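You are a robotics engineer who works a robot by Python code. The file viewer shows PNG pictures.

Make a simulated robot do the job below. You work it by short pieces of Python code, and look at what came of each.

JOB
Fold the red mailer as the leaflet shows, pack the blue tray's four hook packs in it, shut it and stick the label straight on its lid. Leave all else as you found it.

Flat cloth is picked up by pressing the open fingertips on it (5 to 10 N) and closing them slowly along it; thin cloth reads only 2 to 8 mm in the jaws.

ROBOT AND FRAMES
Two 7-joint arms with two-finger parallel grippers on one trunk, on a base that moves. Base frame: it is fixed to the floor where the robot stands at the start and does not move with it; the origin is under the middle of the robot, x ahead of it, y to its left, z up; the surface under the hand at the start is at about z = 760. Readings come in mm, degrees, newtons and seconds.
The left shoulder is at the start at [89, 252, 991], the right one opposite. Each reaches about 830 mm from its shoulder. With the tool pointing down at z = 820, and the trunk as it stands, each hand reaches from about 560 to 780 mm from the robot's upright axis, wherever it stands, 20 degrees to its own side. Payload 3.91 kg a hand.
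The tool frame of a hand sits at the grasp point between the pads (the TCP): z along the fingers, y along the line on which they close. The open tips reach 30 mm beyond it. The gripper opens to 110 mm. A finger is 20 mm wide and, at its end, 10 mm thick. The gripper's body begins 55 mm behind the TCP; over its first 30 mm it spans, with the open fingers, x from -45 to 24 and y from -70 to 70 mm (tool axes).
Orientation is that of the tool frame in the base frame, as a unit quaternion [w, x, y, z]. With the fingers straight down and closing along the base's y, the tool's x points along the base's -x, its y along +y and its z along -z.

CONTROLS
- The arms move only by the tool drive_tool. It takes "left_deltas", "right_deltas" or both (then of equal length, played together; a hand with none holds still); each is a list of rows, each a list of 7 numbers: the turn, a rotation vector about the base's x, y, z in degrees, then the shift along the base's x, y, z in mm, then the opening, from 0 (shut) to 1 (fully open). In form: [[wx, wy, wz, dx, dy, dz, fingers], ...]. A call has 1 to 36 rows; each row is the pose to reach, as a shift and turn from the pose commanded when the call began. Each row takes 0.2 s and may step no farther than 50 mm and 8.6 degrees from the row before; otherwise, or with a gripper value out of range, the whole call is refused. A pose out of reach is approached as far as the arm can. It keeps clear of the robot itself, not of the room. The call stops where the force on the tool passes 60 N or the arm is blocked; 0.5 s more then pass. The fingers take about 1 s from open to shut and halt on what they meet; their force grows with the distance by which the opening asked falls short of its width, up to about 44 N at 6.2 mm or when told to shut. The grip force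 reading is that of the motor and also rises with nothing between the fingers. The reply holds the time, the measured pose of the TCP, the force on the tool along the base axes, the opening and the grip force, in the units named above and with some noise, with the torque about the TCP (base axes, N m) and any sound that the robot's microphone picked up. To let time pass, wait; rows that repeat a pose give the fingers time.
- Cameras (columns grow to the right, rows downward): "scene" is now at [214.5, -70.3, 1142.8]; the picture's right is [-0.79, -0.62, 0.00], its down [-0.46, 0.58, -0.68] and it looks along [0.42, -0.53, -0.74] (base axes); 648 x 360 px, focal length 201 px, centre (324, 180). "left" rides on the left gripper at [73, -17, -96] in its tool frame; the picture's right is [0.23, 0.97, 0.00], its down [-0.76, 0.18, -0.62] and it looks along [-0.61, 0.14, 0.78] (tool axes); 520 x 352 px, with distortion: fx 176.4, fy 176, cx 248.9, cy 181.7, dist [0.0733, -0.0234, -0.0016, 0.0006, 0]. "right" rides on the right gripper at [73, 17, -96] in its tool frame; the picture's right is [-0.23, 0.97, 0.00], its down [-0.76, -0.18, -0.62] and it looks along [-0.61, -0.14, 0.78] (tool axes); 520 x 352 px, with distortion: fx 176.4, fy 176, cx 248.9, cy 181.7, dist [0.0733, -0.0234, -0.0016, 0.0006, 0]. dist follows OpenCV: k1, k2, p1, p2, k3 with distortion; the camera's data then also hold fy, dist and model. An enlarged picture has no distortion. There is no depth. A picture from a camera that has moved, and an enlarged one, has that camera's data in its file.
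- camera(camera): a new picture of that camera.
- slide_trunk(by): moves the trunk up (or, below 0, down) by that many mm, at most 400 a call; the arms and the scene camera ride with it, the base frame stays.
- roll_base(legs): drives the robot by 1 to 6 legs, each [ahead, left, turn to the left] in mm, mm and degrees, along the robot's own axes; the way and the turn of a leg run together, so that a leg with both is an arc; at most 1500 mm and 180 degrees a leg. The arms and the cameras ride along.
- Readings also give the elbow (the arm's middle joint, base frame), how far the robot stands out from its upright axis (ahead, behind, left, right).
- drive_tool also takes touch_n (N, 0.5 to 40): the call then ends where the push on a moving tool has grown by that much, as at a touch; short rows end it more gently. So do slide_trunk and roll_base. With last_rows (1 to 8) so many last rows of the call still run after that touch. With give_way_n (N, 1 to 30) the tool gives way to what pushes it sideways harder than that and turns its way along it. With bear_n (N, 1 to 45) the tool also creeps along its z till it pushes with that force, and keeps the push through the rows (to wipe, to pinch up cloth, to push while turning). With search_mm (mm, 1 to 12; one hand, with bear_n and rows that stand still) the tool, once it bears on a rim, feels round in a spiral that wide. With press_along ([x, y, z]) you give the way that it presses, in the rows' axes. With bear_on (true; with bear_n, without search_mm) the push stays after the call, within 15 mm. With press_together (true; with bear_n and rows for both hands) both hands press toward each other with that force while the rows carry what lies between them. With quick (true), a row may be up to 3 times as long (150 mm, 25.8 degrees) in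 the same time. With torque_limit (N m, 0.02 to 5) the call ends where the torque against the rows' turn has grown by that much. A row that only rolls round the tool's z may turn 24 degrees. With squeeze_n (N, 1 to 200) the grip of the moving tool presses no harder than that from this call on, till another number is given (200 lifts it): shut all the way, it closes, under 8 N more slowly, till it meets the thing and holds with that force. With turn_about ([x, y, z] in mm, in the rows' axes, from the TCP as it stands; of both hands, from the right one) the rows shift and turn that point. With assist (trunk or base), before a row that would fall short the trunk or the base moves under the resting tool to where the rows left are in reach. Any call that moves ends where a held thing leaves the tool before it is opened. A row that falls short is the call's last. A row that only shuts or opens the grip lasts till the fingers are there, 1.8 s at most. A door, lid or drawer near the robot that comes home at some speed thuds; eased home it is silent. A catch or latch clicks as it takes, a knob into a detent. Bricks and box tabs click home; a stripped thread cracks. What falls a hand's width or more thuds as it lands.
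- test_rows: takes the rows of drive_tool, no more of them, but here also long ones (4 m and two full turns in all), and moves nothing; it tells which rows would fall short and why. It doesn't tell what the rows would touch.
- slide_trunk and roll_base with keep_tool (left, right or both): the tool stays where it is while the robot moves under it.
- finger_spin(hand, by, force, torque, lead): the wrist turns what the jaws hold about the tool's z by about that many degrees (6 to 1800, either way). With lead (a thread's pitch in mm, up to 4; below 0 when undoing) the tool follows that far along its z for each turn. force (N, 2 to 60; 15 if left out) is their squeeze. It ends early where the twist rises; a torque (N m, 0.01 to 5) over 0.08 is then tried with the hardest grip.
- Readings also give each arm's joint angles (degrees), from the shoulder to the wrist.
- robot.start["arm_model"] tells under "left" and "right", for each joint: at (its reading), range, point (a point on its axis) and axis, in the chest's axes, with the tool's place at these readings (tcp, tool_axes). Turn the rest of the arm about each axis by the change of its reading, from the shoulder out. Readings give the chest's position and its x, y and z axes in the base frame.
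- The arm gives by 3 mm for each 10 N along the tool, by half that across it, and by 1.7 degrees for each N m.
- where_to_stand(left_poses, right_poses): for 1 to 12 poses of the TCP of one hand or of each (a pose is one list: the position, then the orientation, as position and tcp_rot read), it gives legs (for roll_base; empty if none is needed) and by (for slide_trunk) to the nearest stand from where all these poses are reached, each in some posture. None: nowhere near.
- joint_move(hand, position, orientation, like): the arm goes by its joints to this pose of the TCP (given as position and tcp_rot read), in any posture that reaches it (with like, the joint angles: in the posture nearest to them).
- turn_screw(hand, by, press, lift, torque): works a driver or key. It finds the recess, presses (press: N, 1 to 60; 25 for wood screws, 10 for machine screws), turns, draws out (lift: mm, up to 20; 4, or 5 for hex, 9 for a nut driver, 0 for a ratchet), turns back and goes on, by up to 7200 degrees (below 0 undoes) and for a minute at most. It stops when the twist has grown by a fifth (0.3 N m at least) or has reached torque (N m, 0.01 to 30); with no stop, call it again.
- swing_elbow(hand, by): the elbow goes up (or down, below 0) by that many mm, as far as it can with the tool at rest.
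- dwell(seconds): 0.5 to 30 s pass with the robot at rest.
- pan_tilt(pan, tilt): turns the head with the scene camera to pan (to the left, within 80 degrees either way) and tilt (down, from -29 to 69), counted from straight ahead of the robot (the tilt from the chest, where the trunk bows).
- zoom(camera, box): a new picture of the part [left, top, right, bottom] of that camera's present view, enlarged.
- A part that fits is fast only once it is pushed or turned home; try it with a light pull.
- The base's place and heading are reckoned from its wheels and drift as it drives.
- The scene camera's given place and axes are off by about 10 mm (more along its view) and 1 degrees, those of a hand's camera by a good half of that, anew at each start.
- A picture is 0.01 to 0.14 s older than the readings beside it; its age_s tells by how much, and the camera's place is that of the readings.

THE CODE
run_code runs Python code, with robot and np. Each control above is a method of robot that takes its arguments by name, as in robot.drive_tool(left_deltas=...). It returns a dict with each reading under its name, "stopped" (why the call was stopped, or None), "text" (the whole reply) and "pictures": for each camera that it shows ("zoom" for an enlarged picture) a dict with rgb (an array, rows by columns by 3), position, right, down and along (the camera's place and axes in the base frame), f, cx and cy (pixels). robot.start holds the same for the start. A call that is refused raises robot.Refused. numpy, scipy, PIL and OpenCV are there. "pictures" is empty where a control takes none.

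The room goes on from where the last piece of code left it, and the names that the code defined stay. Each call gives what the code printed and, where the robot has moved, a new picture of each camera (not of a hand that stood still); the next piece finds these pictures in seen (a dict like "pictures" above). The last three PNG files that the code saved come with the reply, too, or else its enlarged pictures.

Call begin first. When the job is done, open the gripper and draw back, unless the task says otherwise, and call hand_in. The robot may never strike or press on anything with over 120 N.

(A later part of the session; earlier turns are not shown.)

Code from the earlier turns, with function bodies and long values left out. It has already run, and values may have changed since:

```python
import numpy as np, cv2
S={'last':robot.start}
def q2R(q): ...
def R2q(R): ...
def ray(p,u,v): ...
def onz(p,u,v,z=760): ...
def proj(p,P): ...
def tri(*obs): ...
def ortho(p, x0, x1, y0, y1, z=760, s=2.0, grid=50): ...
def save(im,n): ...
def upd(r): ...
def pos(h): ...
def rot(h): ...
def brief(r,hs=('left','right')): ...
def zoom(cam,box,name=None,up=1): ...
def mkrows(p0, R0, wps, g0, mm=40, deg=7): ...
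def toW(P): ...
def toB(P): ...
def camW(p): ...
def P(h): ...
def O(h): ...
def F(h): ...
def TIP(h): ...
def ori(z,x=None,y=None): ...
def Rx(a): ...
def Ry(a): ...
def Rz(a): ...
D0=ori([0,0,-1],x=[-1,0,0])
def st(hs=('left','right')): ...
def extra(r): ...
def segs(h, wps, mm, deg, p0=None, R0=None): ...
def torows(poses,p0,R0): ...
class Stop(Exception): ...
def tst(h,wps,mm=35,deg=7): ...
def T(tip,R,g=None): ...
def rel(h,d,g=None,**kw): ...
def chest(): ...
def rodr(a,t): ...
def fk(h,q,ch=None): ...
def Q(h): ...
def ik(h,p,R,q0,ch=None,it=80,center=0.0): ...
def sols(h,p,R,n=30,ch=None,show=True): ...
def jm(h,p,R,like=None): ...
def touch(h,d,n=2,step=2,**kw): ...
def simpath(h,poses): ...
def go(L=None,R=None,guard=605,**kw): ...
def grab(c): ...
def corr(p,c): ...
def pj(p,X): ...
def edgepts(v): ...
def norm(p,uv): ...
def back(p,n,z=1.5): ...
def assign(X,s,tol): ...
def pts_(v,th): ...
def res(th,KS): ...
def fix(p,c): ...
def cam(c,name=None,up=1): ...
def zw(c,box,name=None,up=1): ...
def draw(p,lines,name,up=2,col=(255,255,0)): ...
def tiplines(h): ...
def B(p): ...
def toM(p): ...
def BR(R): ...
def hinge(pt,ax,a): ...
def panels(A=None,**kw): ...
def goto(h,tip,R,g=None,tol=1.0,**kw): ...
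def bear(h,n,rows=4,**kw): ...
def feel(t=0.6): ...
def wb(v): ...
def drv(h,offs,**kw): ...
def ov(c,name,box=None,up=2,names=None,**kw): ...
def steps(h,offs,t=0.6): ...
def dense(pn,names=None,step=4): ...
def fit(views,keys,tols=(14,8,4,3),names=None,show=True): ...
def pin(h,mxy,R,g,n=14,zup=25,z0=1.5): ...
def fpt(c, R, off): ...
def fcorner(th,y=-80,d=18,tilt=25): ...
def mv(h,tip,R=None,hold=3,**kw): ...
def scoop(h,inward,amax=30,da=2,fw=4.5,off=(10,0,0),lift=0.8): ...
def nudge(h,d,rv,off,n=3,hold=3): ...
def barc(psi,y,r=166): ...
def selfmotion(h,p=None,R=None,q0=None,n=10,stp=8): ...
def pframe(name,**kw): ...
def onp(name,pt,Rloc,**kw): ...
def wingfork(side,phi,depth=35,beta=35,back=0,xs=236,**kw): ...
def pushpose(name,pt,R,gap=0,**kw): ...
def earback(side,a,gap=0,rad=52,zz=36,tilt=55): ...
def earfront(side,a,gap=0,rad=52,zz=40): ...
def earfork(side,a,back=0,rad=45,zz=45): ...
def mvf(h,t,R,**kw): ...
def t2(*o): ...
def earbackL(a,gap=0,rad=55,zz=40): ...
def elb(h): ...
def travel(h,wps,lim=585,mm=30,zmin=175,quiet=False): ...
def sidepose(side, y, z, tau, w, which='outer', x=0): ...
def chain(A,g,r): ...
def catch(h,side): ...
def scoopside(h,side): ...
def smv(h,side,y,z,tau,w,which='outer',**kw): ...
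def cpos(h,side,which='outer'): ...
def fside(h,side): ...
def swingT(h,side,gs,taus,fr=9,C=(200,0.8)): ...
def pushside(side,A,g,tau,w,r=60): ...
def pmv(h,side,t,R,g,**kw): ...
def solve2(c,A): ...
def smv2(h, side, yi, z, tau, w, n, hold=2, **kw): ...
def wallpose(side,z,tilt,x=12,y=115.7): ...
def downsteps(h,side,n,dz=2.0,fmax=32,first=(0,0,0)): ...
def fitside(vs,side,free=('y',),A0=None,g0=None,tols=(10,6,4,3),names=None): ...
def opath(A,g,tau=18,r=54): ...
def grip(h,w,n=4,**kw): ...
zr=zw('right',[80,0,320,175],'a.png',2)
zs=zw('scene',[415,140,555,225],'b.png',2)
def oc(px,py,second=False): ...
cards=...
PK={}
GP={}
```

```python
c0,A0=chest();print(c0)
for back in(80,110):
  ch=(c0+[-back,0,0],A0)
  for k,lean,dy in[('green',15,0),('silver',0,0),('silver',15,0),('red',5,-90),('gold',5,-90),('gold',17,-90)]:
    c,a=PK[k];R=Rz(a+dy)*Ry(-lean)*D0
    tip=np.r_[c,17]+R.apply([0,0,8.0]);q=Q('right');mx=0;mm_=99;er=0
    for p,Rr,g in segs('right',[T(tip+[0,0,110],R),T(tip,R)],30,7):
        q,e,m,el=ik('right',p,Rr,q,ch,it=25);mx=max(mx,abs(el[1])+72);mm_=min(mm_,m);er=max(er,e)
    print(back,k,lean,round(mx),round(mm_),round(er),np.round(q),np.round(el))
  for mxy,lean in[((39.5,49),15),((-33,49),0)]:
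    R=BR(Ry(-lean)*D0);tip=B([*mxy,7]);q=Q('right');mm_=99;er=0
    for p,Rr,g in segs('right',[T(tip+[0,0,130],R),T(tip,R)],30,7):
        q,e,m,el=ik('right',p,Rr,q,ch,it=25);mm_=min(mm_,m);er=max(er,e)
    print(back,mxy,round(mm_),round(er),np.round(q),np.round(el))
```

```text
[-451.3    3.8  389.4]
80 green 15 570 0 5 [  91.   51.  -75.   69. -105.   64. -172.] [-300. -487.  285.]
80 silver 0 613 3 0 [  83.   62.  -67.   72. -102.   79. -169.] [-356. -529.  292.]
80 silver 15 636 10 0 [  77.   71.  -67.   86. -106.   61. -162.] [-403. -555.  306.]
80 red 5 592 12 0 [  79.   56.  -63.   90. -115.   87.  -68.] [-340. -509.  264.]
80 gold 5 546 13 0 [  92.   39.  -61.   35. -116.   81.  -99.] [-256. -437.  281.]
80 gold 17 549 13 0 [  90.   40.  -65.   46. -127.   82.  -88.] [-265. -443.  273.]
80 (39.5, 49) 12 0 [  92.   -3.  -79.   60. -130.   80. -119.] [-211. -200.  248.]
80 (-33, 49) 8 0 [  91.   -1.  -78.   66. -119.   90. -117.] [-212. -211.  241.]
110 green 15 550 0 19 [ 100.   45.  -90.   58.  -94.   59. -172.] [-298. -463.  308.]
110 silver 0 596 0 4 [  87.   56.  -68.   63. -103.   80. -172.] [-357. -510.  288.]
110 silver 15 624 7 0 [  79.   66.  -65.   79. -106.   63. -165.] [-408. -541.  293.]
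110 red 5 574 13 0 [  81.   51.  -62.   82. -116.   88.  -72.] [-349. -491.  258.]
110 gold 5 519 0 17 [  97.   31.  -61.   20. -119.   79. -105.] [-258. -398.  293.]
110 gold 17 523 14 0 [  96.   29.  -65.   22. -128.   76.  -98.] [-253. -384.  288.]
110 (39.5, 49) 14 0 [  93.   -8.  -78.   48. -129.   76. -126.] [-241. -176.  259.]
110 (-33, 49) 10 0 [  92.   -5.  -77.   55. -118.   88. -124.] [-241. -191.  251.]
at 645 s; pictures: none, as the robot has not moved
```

```python
travel('left',[T([-40,60,150],BR(D0),0.6),T([-60,200,160],BR(D0),0.6)])
travel('right',[T([10,-380,150],Rz(-40)*D0,0.8)])
r=upd(robot.roll_base(legs=[[-80,0,0]]));extra(r);st()
print([ (k,r[k]) for k in r if 'base' in k or 'head' in k])
vs=[zw('scene',[230,30,420,225]),cam('left')]
fit(vs,['x','y','a','b','lid','wR','wL','tuck'],names=['f','b','lid','tuck','wL','wR','floor'])
pn=panels();draw(vs[0],list(pn.values()),'a.png',2)
zs=zw('scene',[400,105,550,200],'b.png',2)
```

```text
t=647.9 stopped=None
 L tcp=[-60.8 201.3 188.1] tip=[-60.9 201.3 158.1] z=[-0. -0. -1.] x=[-1.   -0.03  0.  ] F=[0.2 0.  0.5] w=66.1 gf=0.0 elb=[-189.  477.  329.] out=[560.0, 291.0, 545.0, 595.0]
t=652.4 stopped=None
 R tcp=[   9.9 -381.8  181.6] tip=[   9.9 -381.8  151.6] z=[-0.  0. -1.] x=[-0.77  0.64  0.  ] F=[ 0.9 -0.8  0.2] w=88.5 gf=0.0 elb=[-255. -510.  280.] out=[562.0, 290.0, 544.0, 595.0]
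t=653.8 stopped=None
 L tcp=[-141.   201.2  188.2] tip=[-141.1  201.2  158.2] z=[-0. -0. -1.] x=[-1.   -0.03  0.  ] F=[ 0.  -0.9 -0.5] w=66.1 gf=0.0 elb=[-267.  472.  326.]
 R tcp=[ -70.  -381.4  180.6] tip=[ -69.9 -381.4  150.6] z=[ 0. -0. -1.] x=[-0.77  0.64 -0.  ] F=[-0.1  0.7  0. ] w=88.5 gf=0.1 elb=[-332. -514.  279.] out=[561.0, 291.0, 544.0, 595.0]
[('robot x, y, heading', [-95.8, -312.6, -8.4]), ('head pan, tilt', [0.0, 60.0])]
{'x': -20.3, 'y': 5.2, 'a': 1.4, 'b': 91.4, 'lid': -1.0, 'wR': -5.2, 'wL': -0.1, 'tuck': 0.2} n 966 med 0.35
at 654 s; pictures: scene, right, left, a.png, b.png
```

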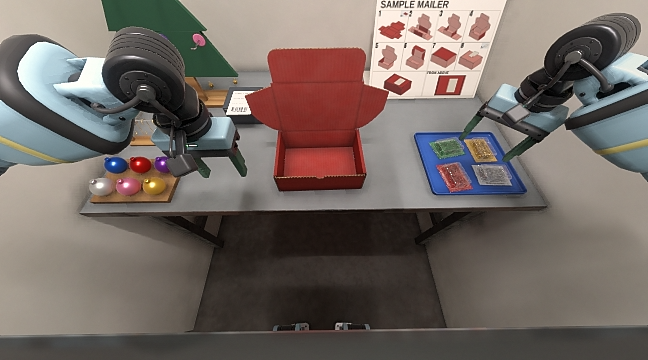

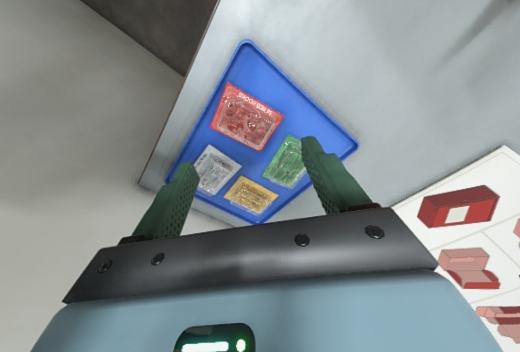

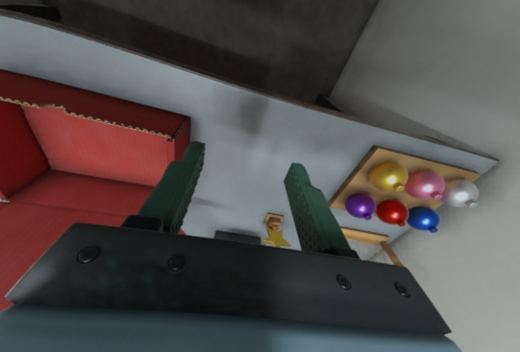

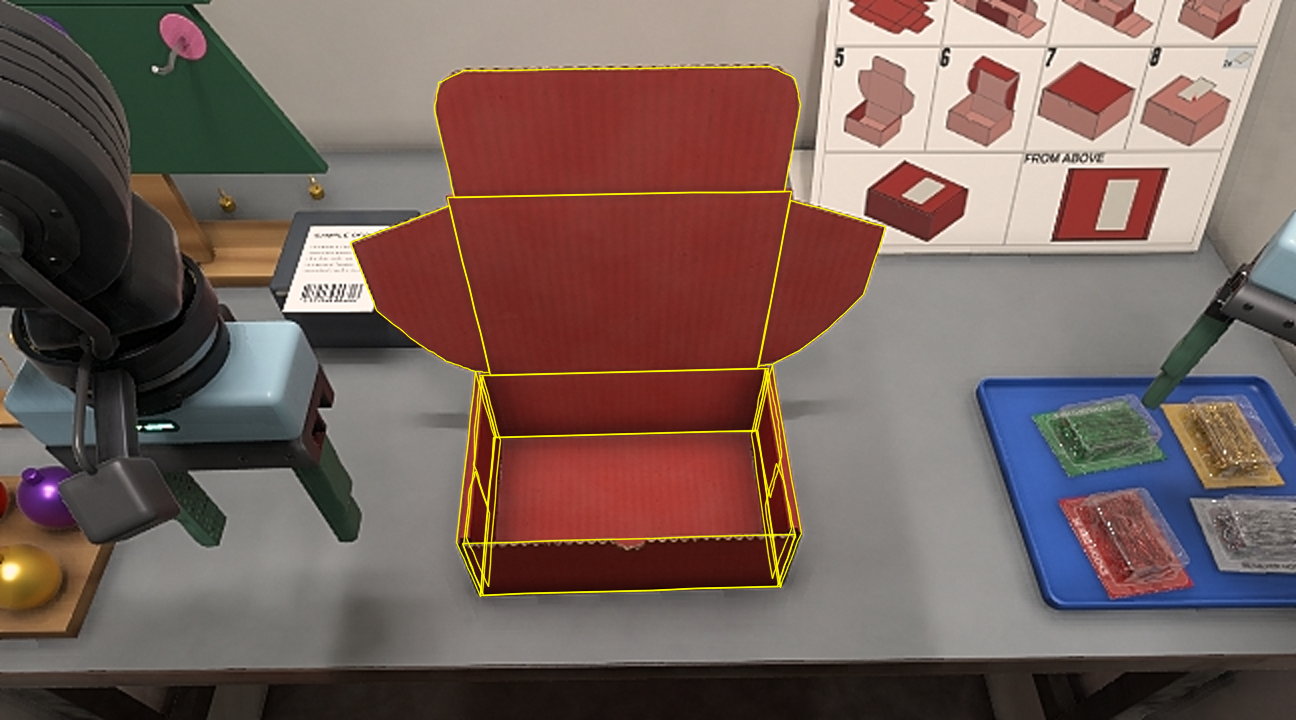

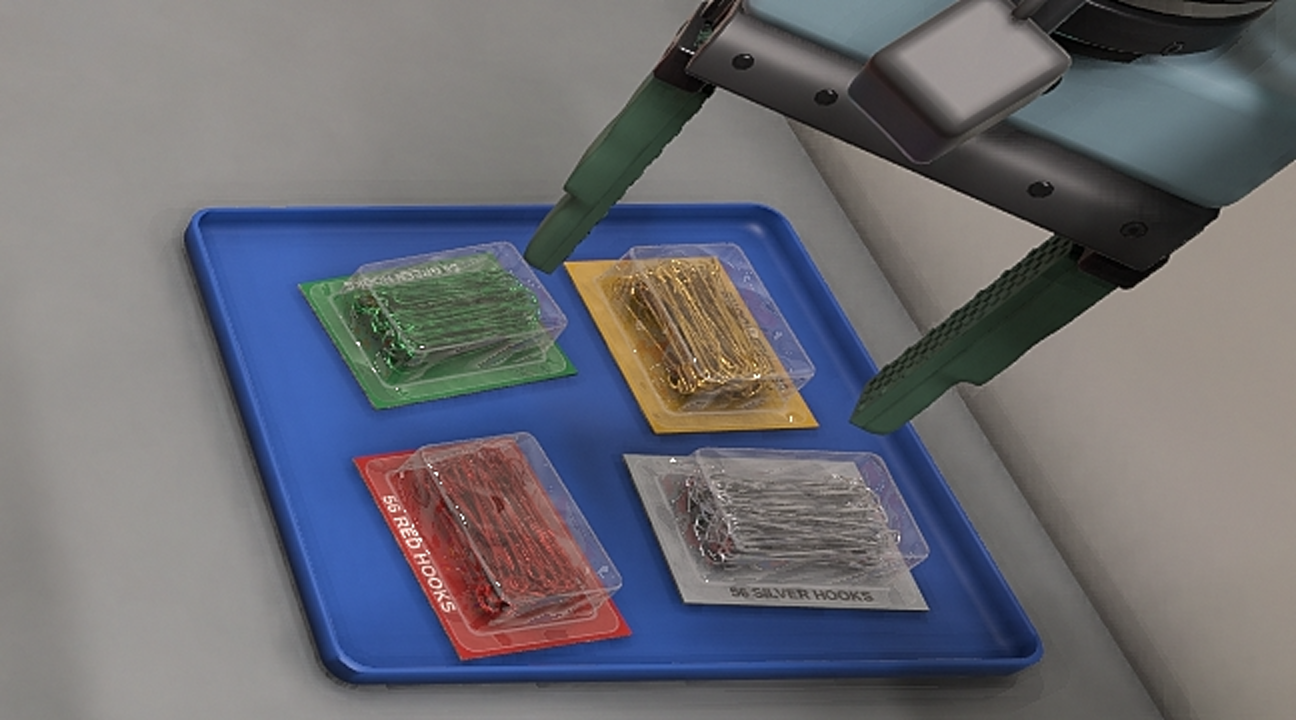

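```python
zl=zw('scene',[375,40,490,102],'c.png',2)
def gpose(k,lean,dy):
    c,a=PK[k];R=Rz(a+dy)*Ry(-lean)*D0
    return np.r_[c,17]+R.apply([0,0,8.0]),R
def cardlines(k):
    c,a=PK[k];hx,hy=(35,47) if k in('green','silver') else (47,35);bx,by=(24,36) if k in('green','silver') else (36,24)
    f=lambda hx,hy,z:np.array([np.r_[c,z]+Rz(a).apply([sx*hx,sy*hy,0]) for sx,sy in[(1,1),(1,-1),(-1,-1),(-1,1),(1,1)]])
    return [f(hx,hy,4),f(bx,by,25.5)]
tip,R=gpose('red',18,-90)
travel('right',[T(tip+[0,0,110],R,0.84),T(tip+[0,0,40],R,0.84)])
p=cam('right');draw(p,sum([cardlines(k) for k in PK],[]),'a.png',2)
p=zw('scene',[400,105,550,200]);draw(p,sum([cardlines(k) for k in PK],[]),'b.png',2)
```

```text
t=658.0 stopped=None
 R tcp=[ -61.1 -391.3   78.8] tip=[ -59.6 -400.5   50.3] z=[ 0.05 -0.31 -0.95] x=[-0.14  0.94 -0.31] F=[-0.4 -0.1 -0.6] w=92.2 gf=0.0 elb=[-327. -504.  273.] out=[577.0, 290.0, 544.0, 585.0]
at 658 s; pictures: scene, right, c.png, a.png, b.png
```

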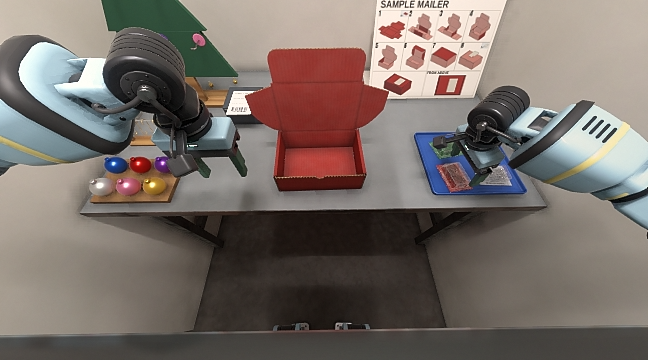

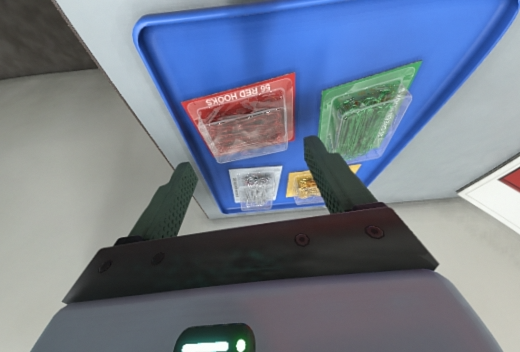

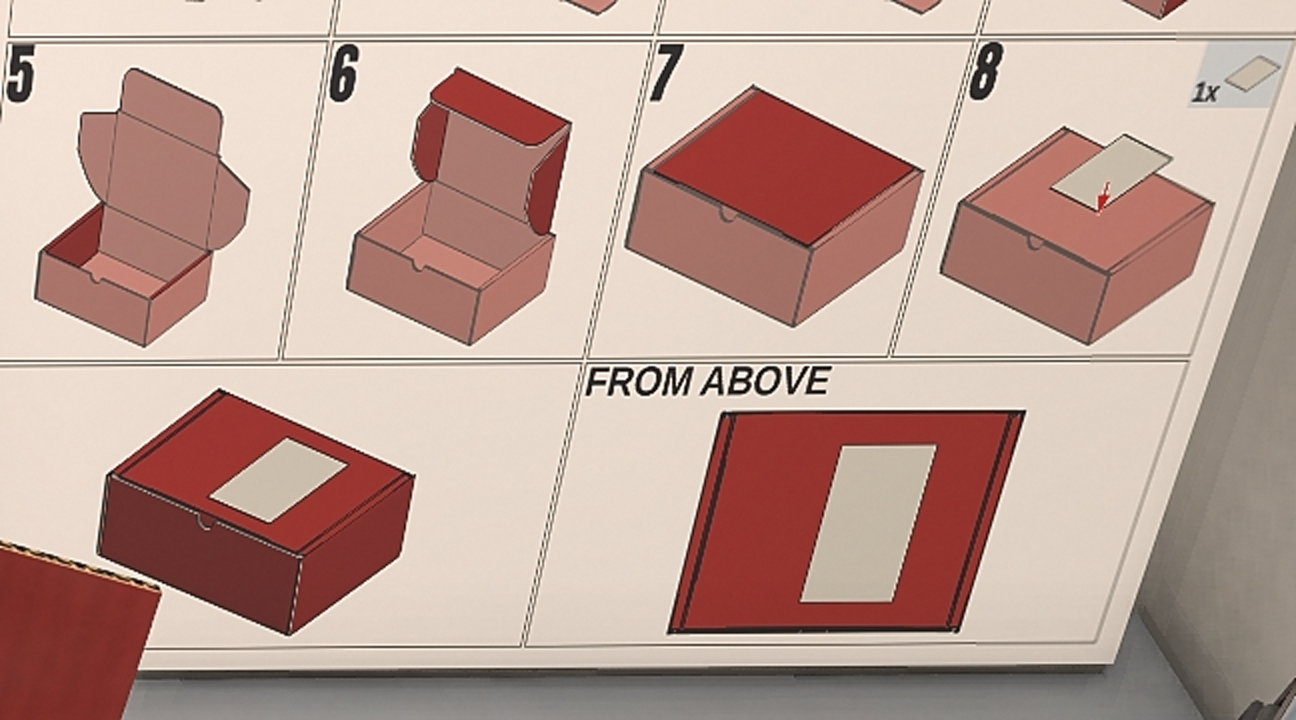

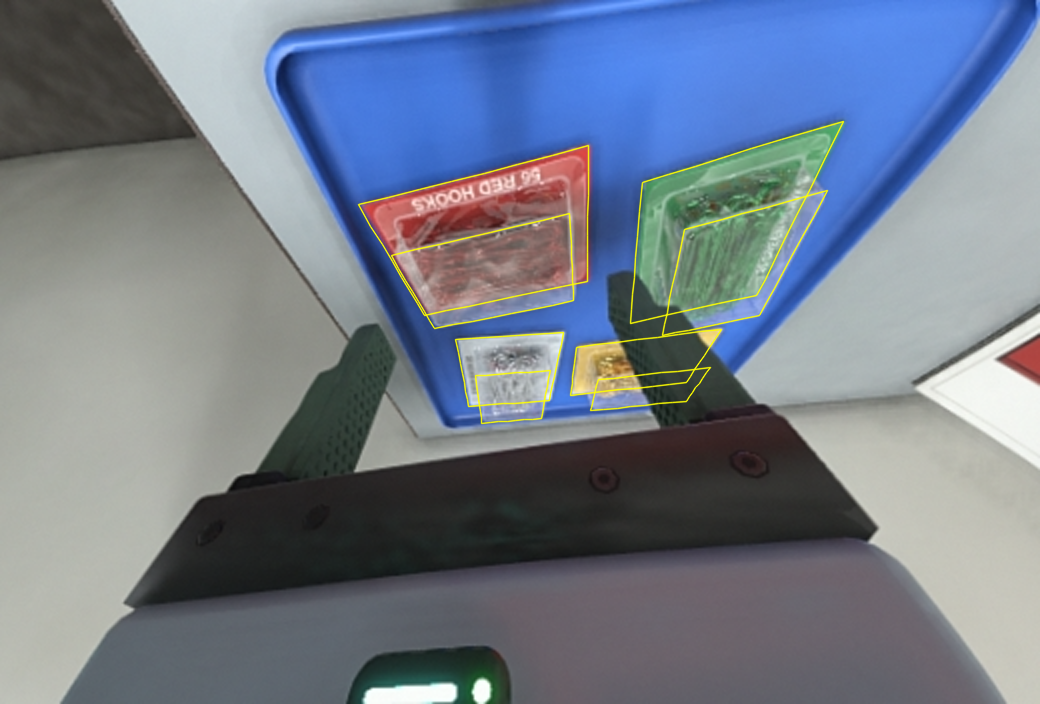

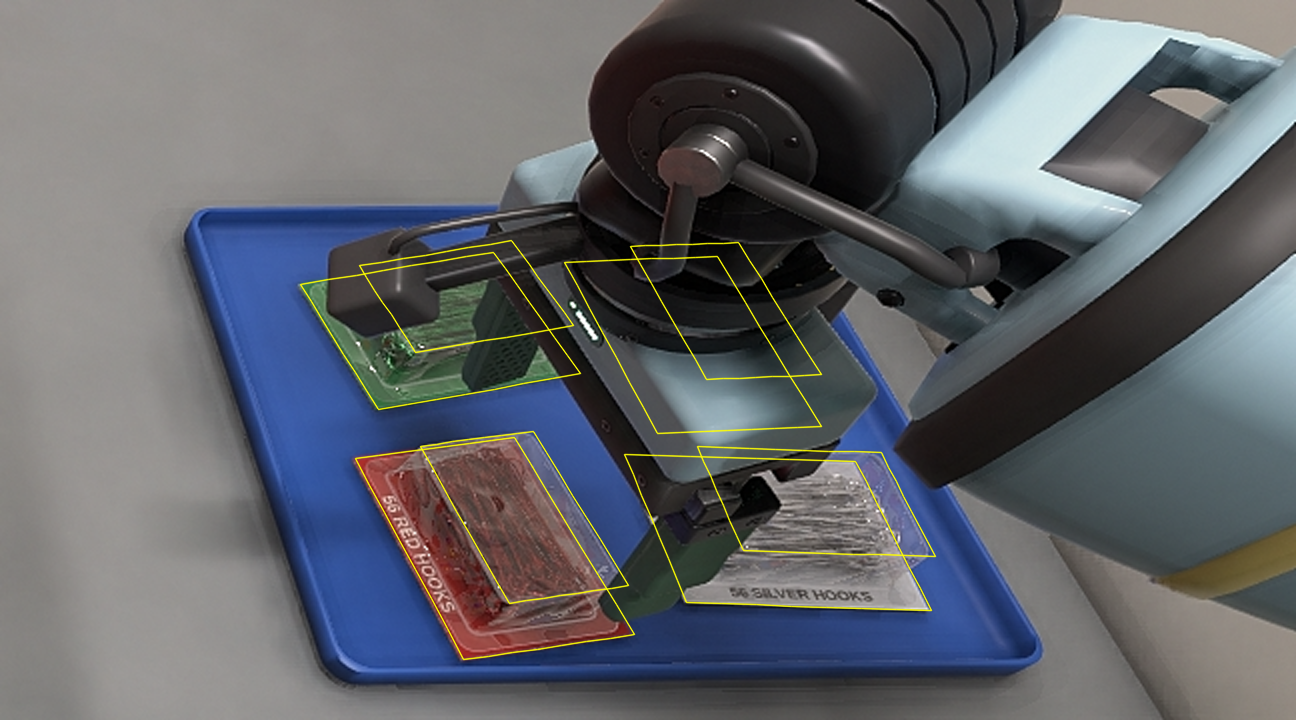

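```python
Hm=cv2.getPerspectiveTransform(np.float32([(721,411),(1026,410),(958,632),(668,633)]),np.float32([(80,118.7),(80,-118.7),(-80,-118.7),(-80,118.7)]))
LAB=cv2.perspectiveTransform(np.float32([[(843,445),(937,445),(892,602),(800,603)]]),Hm)[0];print(LAB,LAB.mean(0))
h='right'
def pick(k,lean,dy,w=84,dz=2.0,sq=14,shift=(0,0,0)):
    tip,R=gpose(k,lean,dy);tip=tip+[0,0,dz]+np.array(shift)
    goto(h,tip+[0,0,24],R,w/110)
    r=go(R=[T(tip,R,w/110)],mm=5,touch_n=4)
    if r['stopped']: return False
    r=grip(h,50,n=6,squeeze_n=sq);return True
pick('red',18,-90,w=83,shift=(1,0,0))
p=cam('right','a.png',2)
```

```text
[[ 56.2  16.6]
 [ 56.  -57.2]
 [-57.2 -57.5]
 [-57.7  17.1]] [ -0.7 -20.3]
t=659.4 stopped=None
 R tcp=[ -59.8 -392.5   63.7] tip=[ -58.6 -401.7   35.2] z=[ 0.04 -0.3  -0.95] x=[-0.14  0.94 -0.31] F=[ 0.6  0.8 -0.2] w=83.3 gf=0.0 elb=[-328. -503.  268.] out=[575.0, 290.0, 544.0, 582.0]
t=660.8 stopped=None
 R tcp=[ -60.3 -392.1   41. ] tip=[ -59.  -401.3   12.5] z=[ 0.04 -0.31 -0.95] x=[-0.14  0.94 -0.31] F=[ 0.2 -0.3 -0.3] w=83.3 gf=0.1 elb=[-328. -498.  260.] out=[576.0, 290.0, 544.0, 578.0]
grip [ -48.9 -405.2   12.3] 73.0 12.1 [-0.  -0.1 -0.1] None
at 663 s; pictures: scene, right, a.png
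```

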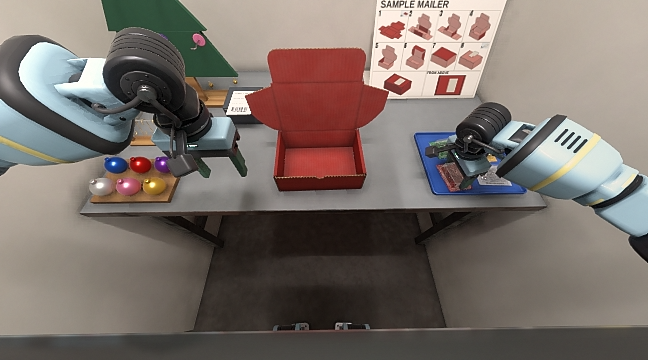

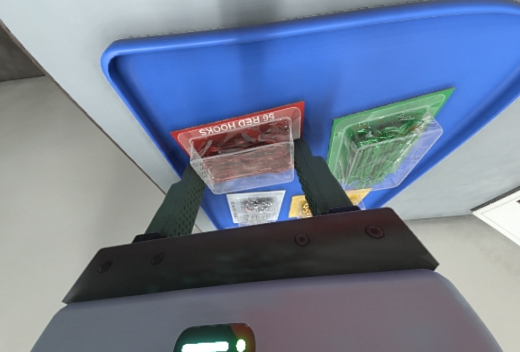

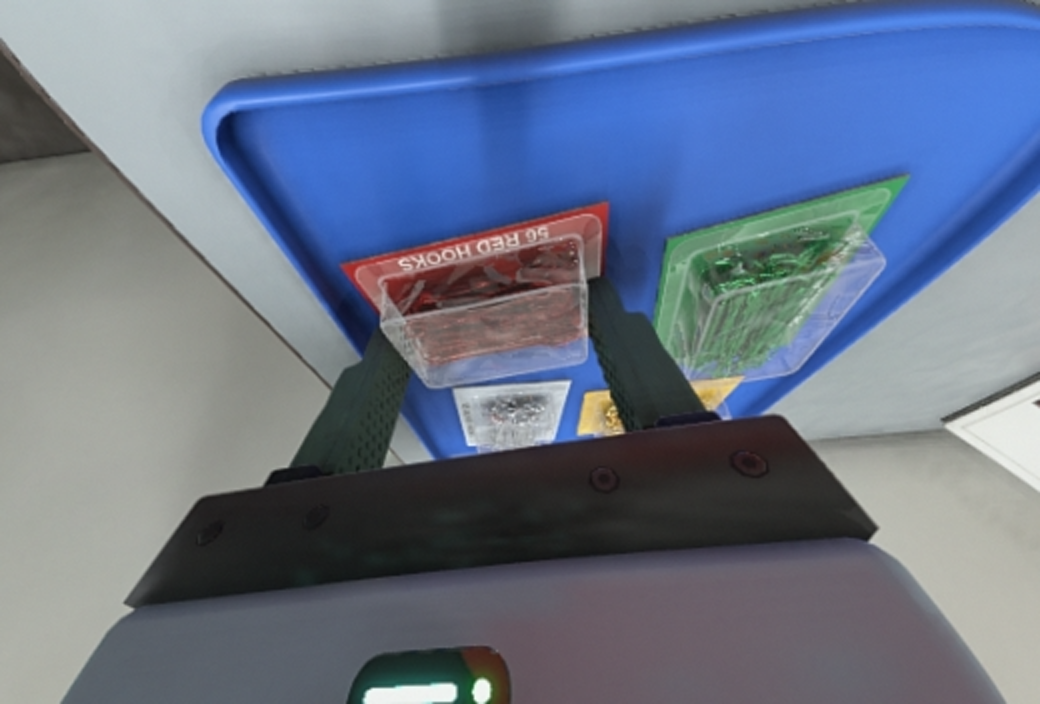

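```python
HELD={}
def noteheld(k,dy):
    c,a=PK[k];Rc=Rz(a+dy);loc=O(h).inv().apply(np.r_[c,3.5]-TIP(h));loc[1]=0
    HELD.update(loc=loc,Rrel=Rc.inv()*O(h));print('card in tool',loc,HELD['Rrel'].as_matrix().round(2).tolist())
def cardpose(mx,my,z,yaw=0):
    R=BR(Rz(yaw)*HELD['Rrel']);return B([mx,my,z])-R.apply(HELD['loc']),R
def heldlines():
    Rc=O(h)*HELD['Rrel'].inv();c=TIP(h)+O(h).apply(HELD['loc'])
    f=lambda hx,hy,z:np.array([c+Rc.apply([sx*hx,sy*hy,z]) for sx,sy in[(1,1),(1,-1),(-1,-1),(-1,1),(1,1)]])
    return [f(35,47,0.5),f(24,36,22)]
noteheld('red',-90)
t0,R0=TIP(h),O(h)
go(R=[T(t0+[0,0,12],R0)],mm=4,quiet=True);go(R=[T(t0+[0,0,70],R0)],mm=15)
t,R=cardpose(-15,-230,115);t1,R1=cardpose(0,49,115)
travel(h,[T(t0+[5,25,115],R0),T(t,R),T(t1,R1)],mm=25)
p=cam('right');draw(p,heldlines(),'a.png',2)
p=zw('scene',[260,90,400,200]);draw(p,heldlines(),'b.png',2)
```

```text
card in tool [4.6 0.  7.8] [[-0.95, -0.0, 0.31], [-0.0, 1.0, -0.0], [-0.31, -0.0, -0.95]]
t=665.5 stopped=None
 R tcp=[ -60.1 -394.9  111.6] tip=[ -58.8 -404.2   83.1] z=[ 0.05 -0.31 -0.95] x=[-0.14  0.94 -0.31] F=[-0.2 -0.6  0.1] w=73.0 gf=11.4 elb=[-323. -507.  285.] out=[574.0, 290.0, 544.0, 588.0]
t=673.9 stopped=None
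 R tcp=[-30.4  54.5 150.6] tip=[-21.2  54.7 122. ] z=[ 0.31  0.01 -0.95] x=[-0.95 -0.03 -0.31] F=[-0.4 -1.2  0.1] w=73.0 gf=12.0 elb=[-189. -238.  302.] out=[573.0, 291.0, 544.0, 314.0]
at 674 s; pictures: scene, right, a.png, b.png
```

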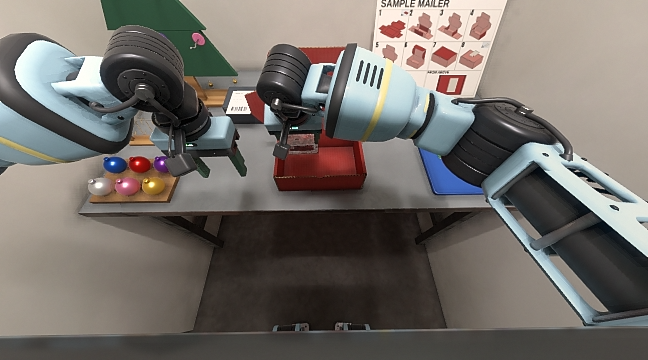

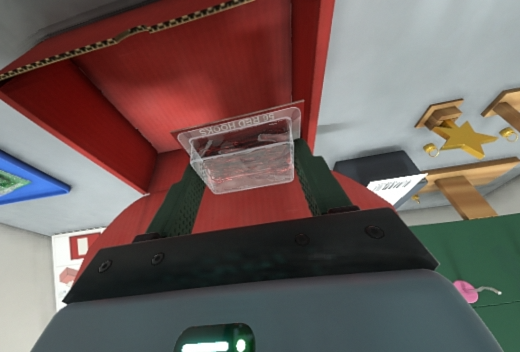

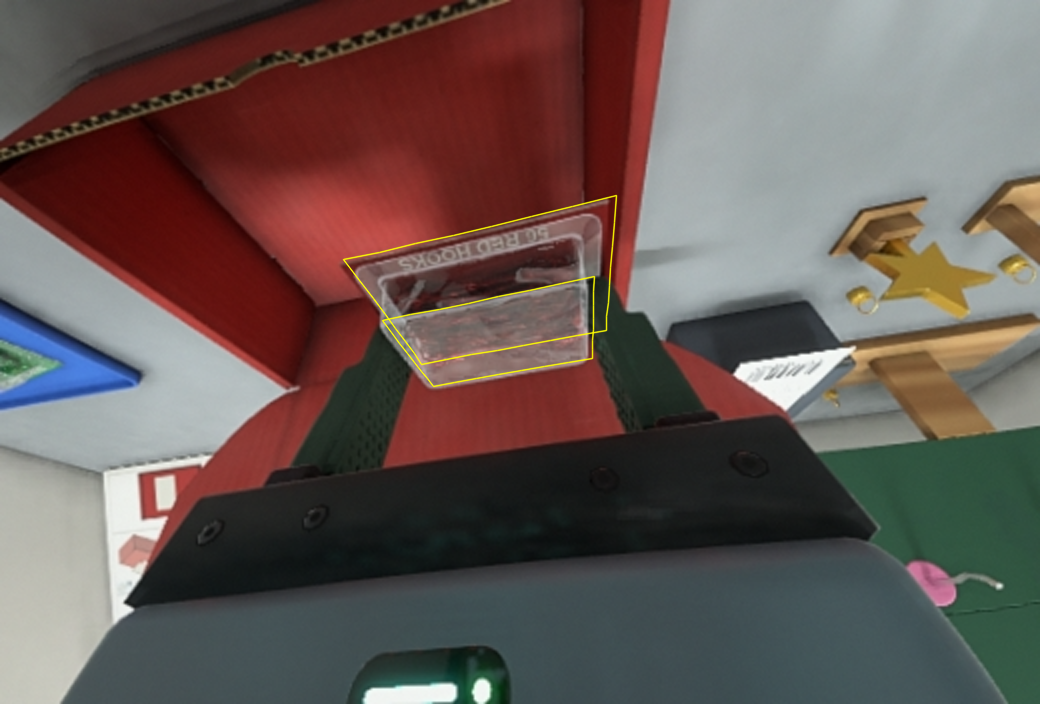

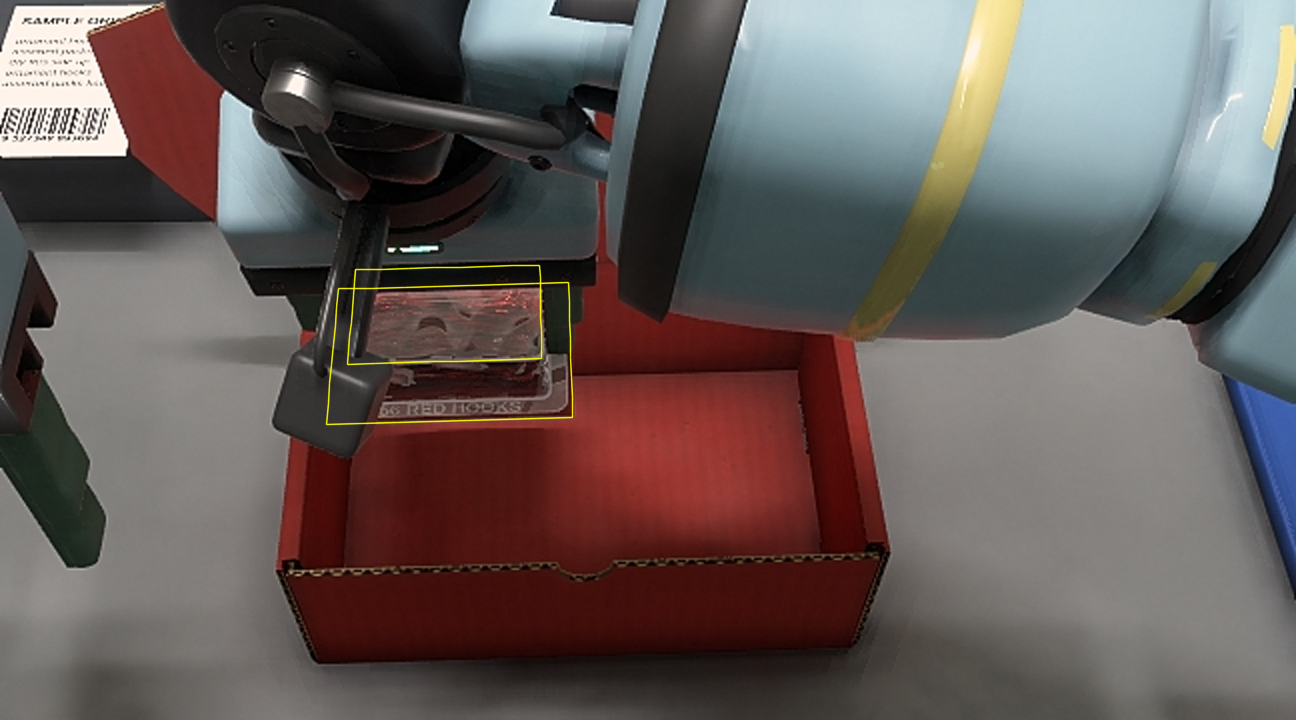

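```python
def place(mx,my,x0):
    a=[T(*cardpose(x0,my*0.92,95)),T(*cardpose(x0,my*0.95,45)),T(*cardpose(mx-3,my,14)),T(*cardpose(mx,my,8))]
    r=go(R=a[:2],mm=12);r=go(R=a[2:],mm=6,touch_n=5)
    if r['stopped']: return False
    goto(h,*cardpose(mx,my,6.5))
    r=touch(h,[0,0,-9],2.5,1.5)
    print('card at',toM(TIP(h)+O(h).apply(HELD['loc'])))
    return True
def letgo(back=12):
    grip(h,81,n=5);t0,R0=TIP(h),O(h)
    go(R=[T(t0+[0,0,22],R0)],mm=6,quiet=True);feel()
    m=toM(t0);go(R=[T(B([m[0]-back,m[1]*0.8,60]),R0),T(B([m[0]-back*2,m[1]*0.7,125]),R0)],mm=20)
ok=place(38.5,48.5,22)
p=cam('right');draw(p,heldlines(),'a.png',2)
```

```text
t=675.8 stopped=None
 R tcp=[-6.6 51.  84.9] tip=[ 2.8 51.2 56.4] z=[ 0.31  0.01 -0.95] x=[-0.95 -0.02 -0.31] F=[0.2 0.1 0.3] w=73.0 gf=12.3 elb=[-198. -229.  275.] out=[596.0, 291.0, 544.0, 311.0]
t=678.0 stopped=None
 R tcp=[10.6 57.2 44. ] tip=[20.1 57.5 15.5] z=[ 0.31  0.01 -0.95] x=[-0.95 -0.03 -0.31] F=[0.2 0.6 0.1] w=73.0 gf=12.2 elb=[-203. -213.  260.] out=[614.0, 291.0, 544.0, 308.0]
t=679.0 stopped=None
 R tcp=[ 9.7 56.1 43.4] tip=[19.1 56.3 14.9] z=[ 0.31  0.01 -0.95] x=[-0.95 -0.03 -0.31] F=[ 0.   0.6 -0.4] w=73.0 gf=12.5 elb=[-203. -212.  258.] out=[612.0, 291.0, 544.0, 308.0]
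  >> stopped in row 5 (right hand): the force on the tool changed by as much as was asked; the commanded pose now lies on the row's line, as far along as the tool got
t=680.5 stopped=stopped in row 5 (right hand): the force on the tool changed by as much as was asked; the commanded pose now lies on the row's line, as far along as the tool got
 R tcp=[ 9.5 54.3 39.5] tip=[18.9 54.6 11. ] z=[ 0.31  0.01 -0.95] x=[-0.95 -0.03 -0.31] F=[-0.7  0.1 -0.2] w=73.0 gf=11.7 elb=[-202. -211.  257.] out=[611.0, 291.0, 544.0, 308.0]
card at [38.5 48.4  2.2]
at 681 s; pictures: scene, right, a.png
```

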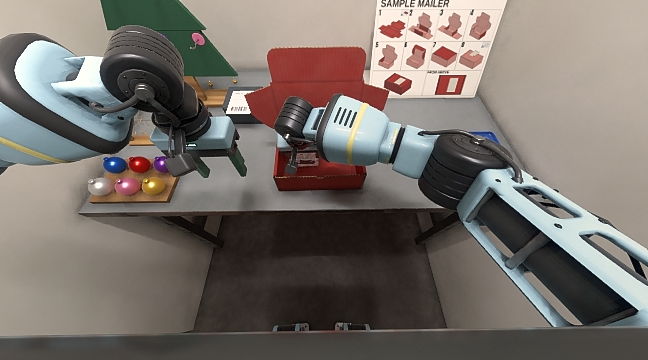

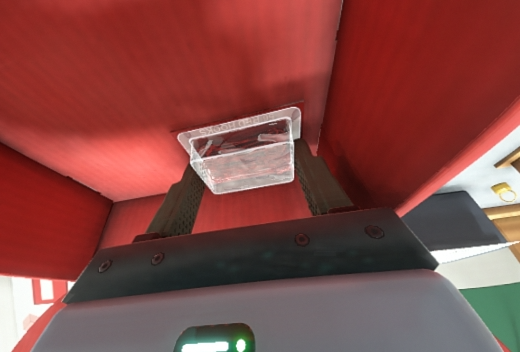

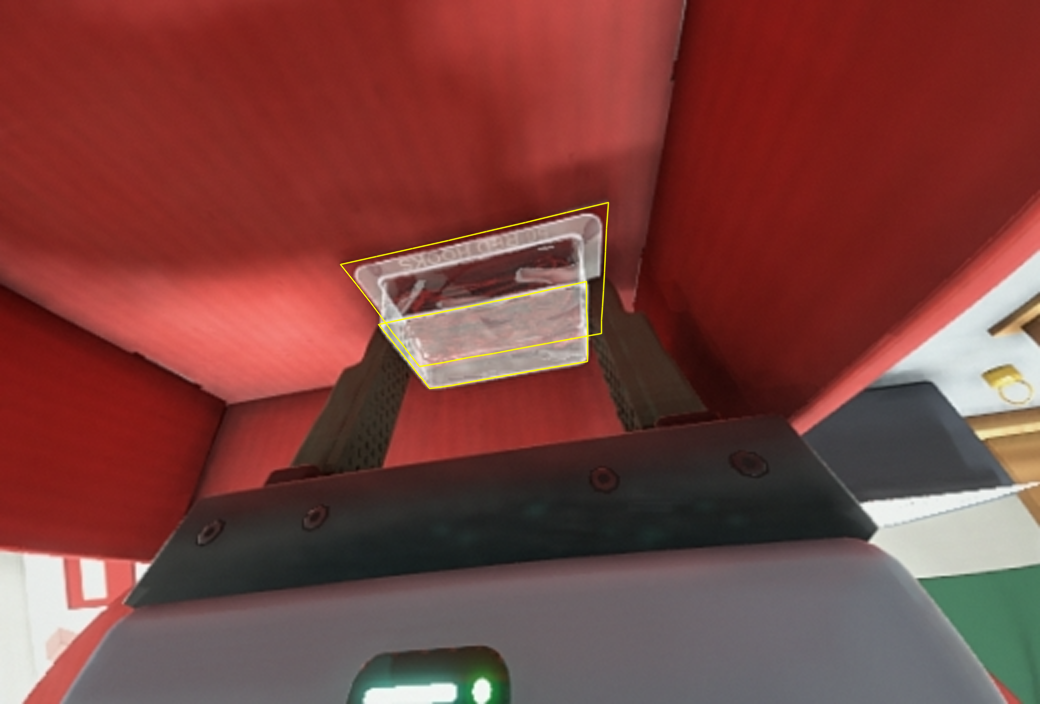

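```python
letgo()
p=cam('right','a.png',2)
tip,R=gpose('gold',18,-90)
travel(h,[T(B([-15,-230,130]),BR(Rz(-30)*Ry(-18)*D0),0.8),T(tip+[-40,60,110],R,0.8),T(tip+[0,0,45],R,0.8)],mm=30)
p=cam('right');draw(p,sum([cardlines(k) for k in PK if k!='red'],[]),'b.png',2)
p=zw('scene',[260,90,400,200],'c.png',2)
```

```text
grip [40.4 48.5 11. ] 81.4 0.0 [-0.  -0.2  0.1] None
FL [-0.7 -0.8 -0.6] FR [ 0.5 -0.2  0.1]
t=685.8 stopped=None
 R tcp=[-14.2  37.5 155.4] tip=[ -4.7  37.8 126.9] z=[ 0.32  0.01 -0.95] x=[-0.95 -0.03 -0.32] F=[ 0.8 -0.1  0. ] w=81.4 gf=0.1 elb=[-187. -249.  309.] out=[588.0, 291.0, 544.0, 319.0]
t=693.7 stopped=None
 R tcp=[  41.5 -510.3   81.9] tip=[  41.9 -519.6   53.4] z=[ 0.01 -0.31 -0.95] x=[-0.04  0.95 -0.31] F=[-0.2  0.2 -0.8] w=87.4 gf=0.0 elb=[-269. -463.  298.] out=[678.0, 291.0, 544.0, 540.0]
at 694 s; pictures: scene, right, a.png, b.png, c.png
```

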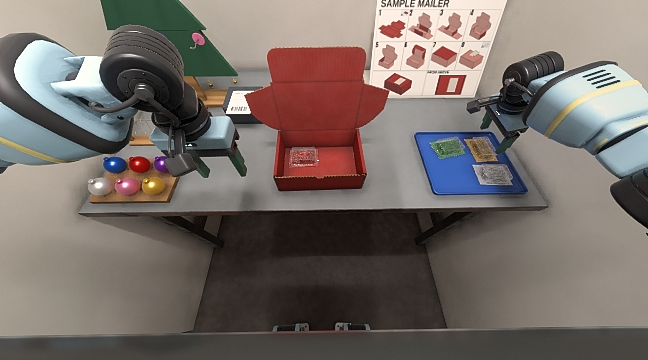

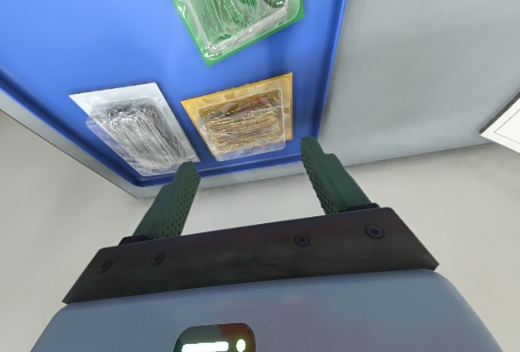

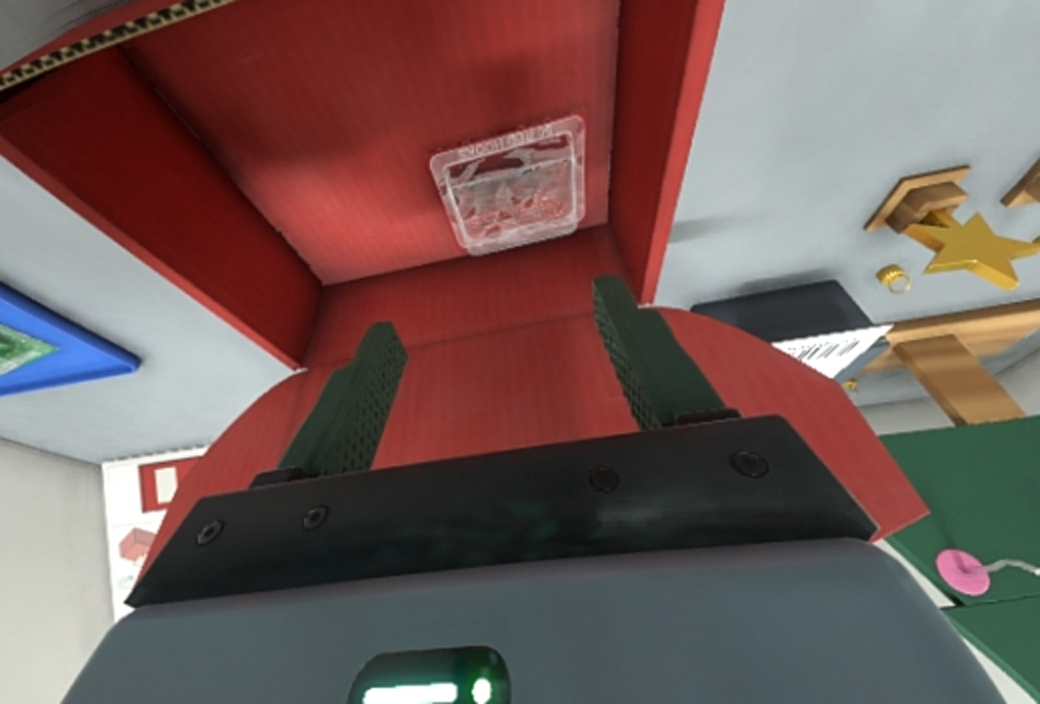

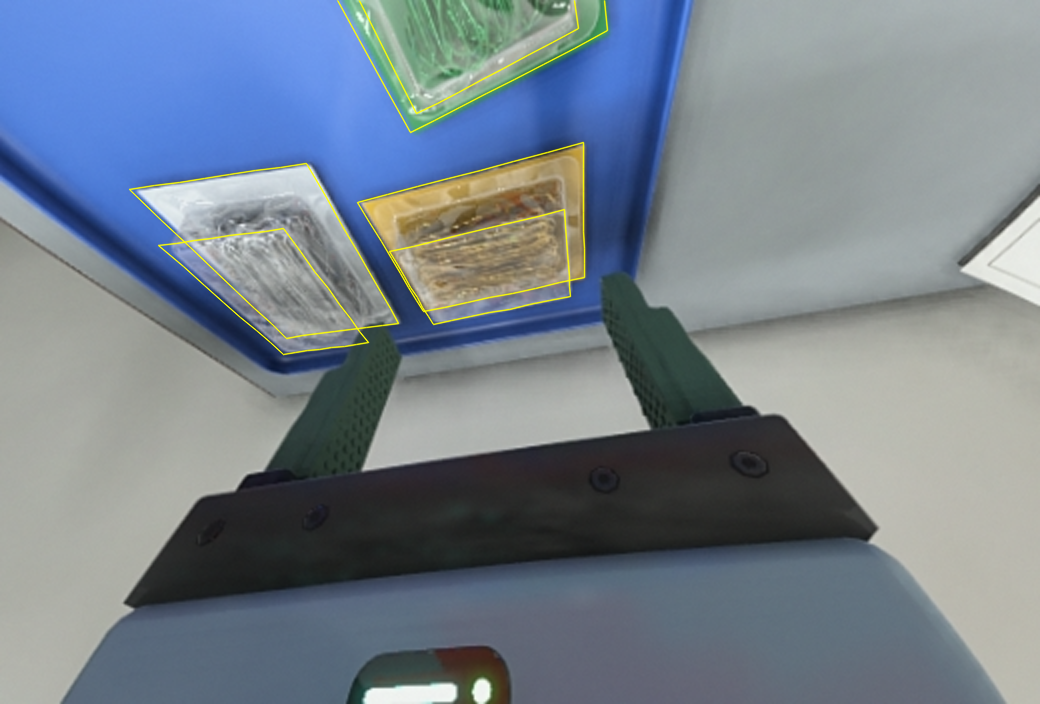

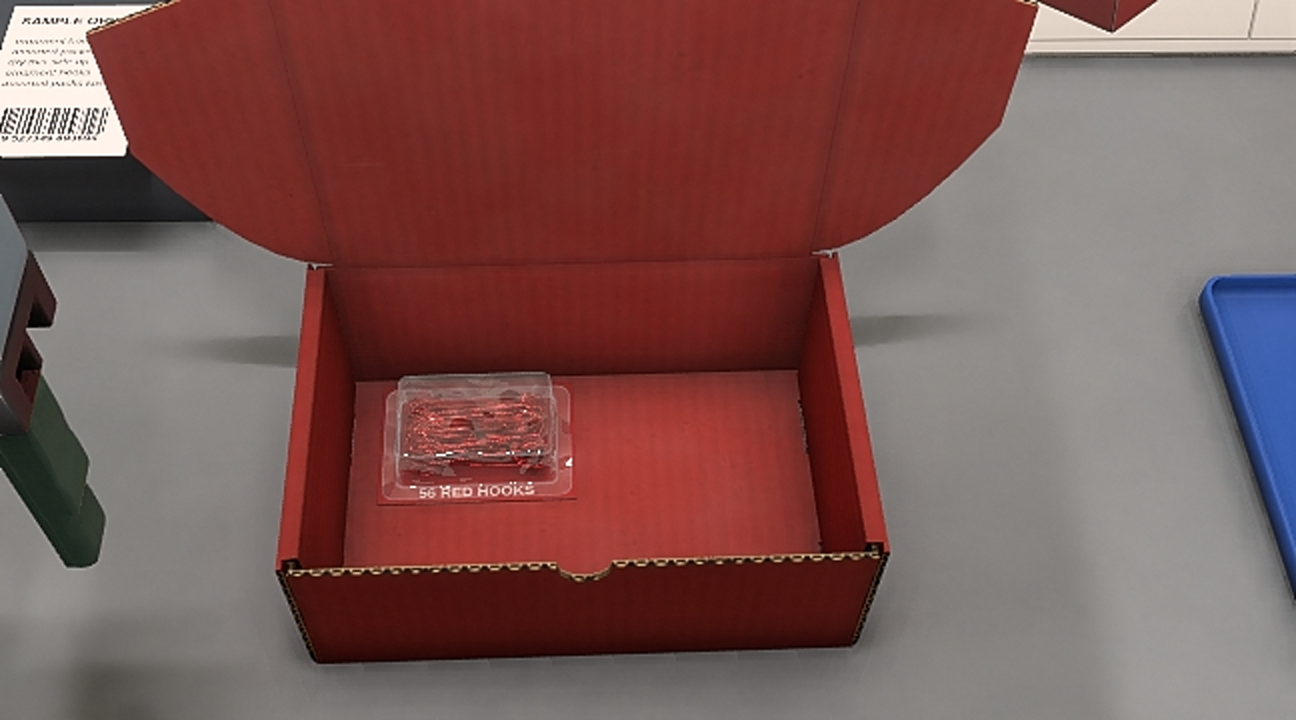

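```python
ok=pick('gold',18,-90,w=84,dz=1.5)
assert ok and 68<S['last']['right_width']<78
noteheld('gold',-90)
t0,R0=TIP(h),O(h)
go(R=[T(t0+[0,0,12],R0)],mm=4,quiet=True);go(R=[T(t0+[0,0,70],R0)],mm=15)
t,R=cardpose(-15,-230,115);t1,R1=cardpose(0,-45,115)
travel(h,[T(t0+[-40,60,115],R0),T(t,R),T(t1,R1)],mm=25)
p=cam('right');draw(p,heldlines(),'a.png',2)
```

```text
t=695.7 stopped=None
 R tcp=[  40.1 -514.1   63.8] tip=[  40.5 -523.4   35.3] z=[ 0.01 -0.31 -0.95] x=[-0.04  0.95 -0.31] F=[ 0.7 -0.1  0.4] w=84.3 gf=0.1 elb=[-268. -457.  292.] out=[675.0, 291.0, 544.0, 542.0]
t=697.1 stopped=None
 R tcp=[  41.8 -515.4   41.3] tip=[  42.2 -524.7   12.8] z=[ 0.01 -0.31 -0.95] x=[-0.04  0.95 -0.31] F=[-0.2  0.2 -0.4] w=84.3 gf=0.1 elb=[-265. -451.  281.] out=[677.0, 291.0, 544.0, 543.0]
grip [  49.5 -531.2   12.8] 73.1 11.1 [-0.   0.2  0.1] None
card in tool [6.9 0.  7.5] [[-0.95, 0.0, 0.31], [0.0, 1.0, -0.0], [-0.31, -0.0, -0.95]]
t=701.6 stopped=None
 R tcp=[  42.6 -514.1  110.2] tip=[  42.9 -523.4   81.7] z=[ 0.01 -0.31 -0.95] x=[-0.04  0.95 -0.31] F=[-0.   0.1 -0.6] w=73.1 gf=11.4 elb=[-268. -466.  309.] out=[676.0, 291.0, 544.0, 544.0]
t=709.7 stopped=None
 R tcp=[-23.8 -41.6 151.2] tip=[-14.4 -41.4 122.7] z=[ 0.32  0.01 -0.95] x=[-0.95 -0.02 -0.32] F=[ 0.7  0.3 -0.7] w=73.1 gf=11.2 elb=[-195. -325.  298.] out=[578.0, 291.0, 544.0, 396.0]
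at 710 s; pictures: scene, right, a.png
```

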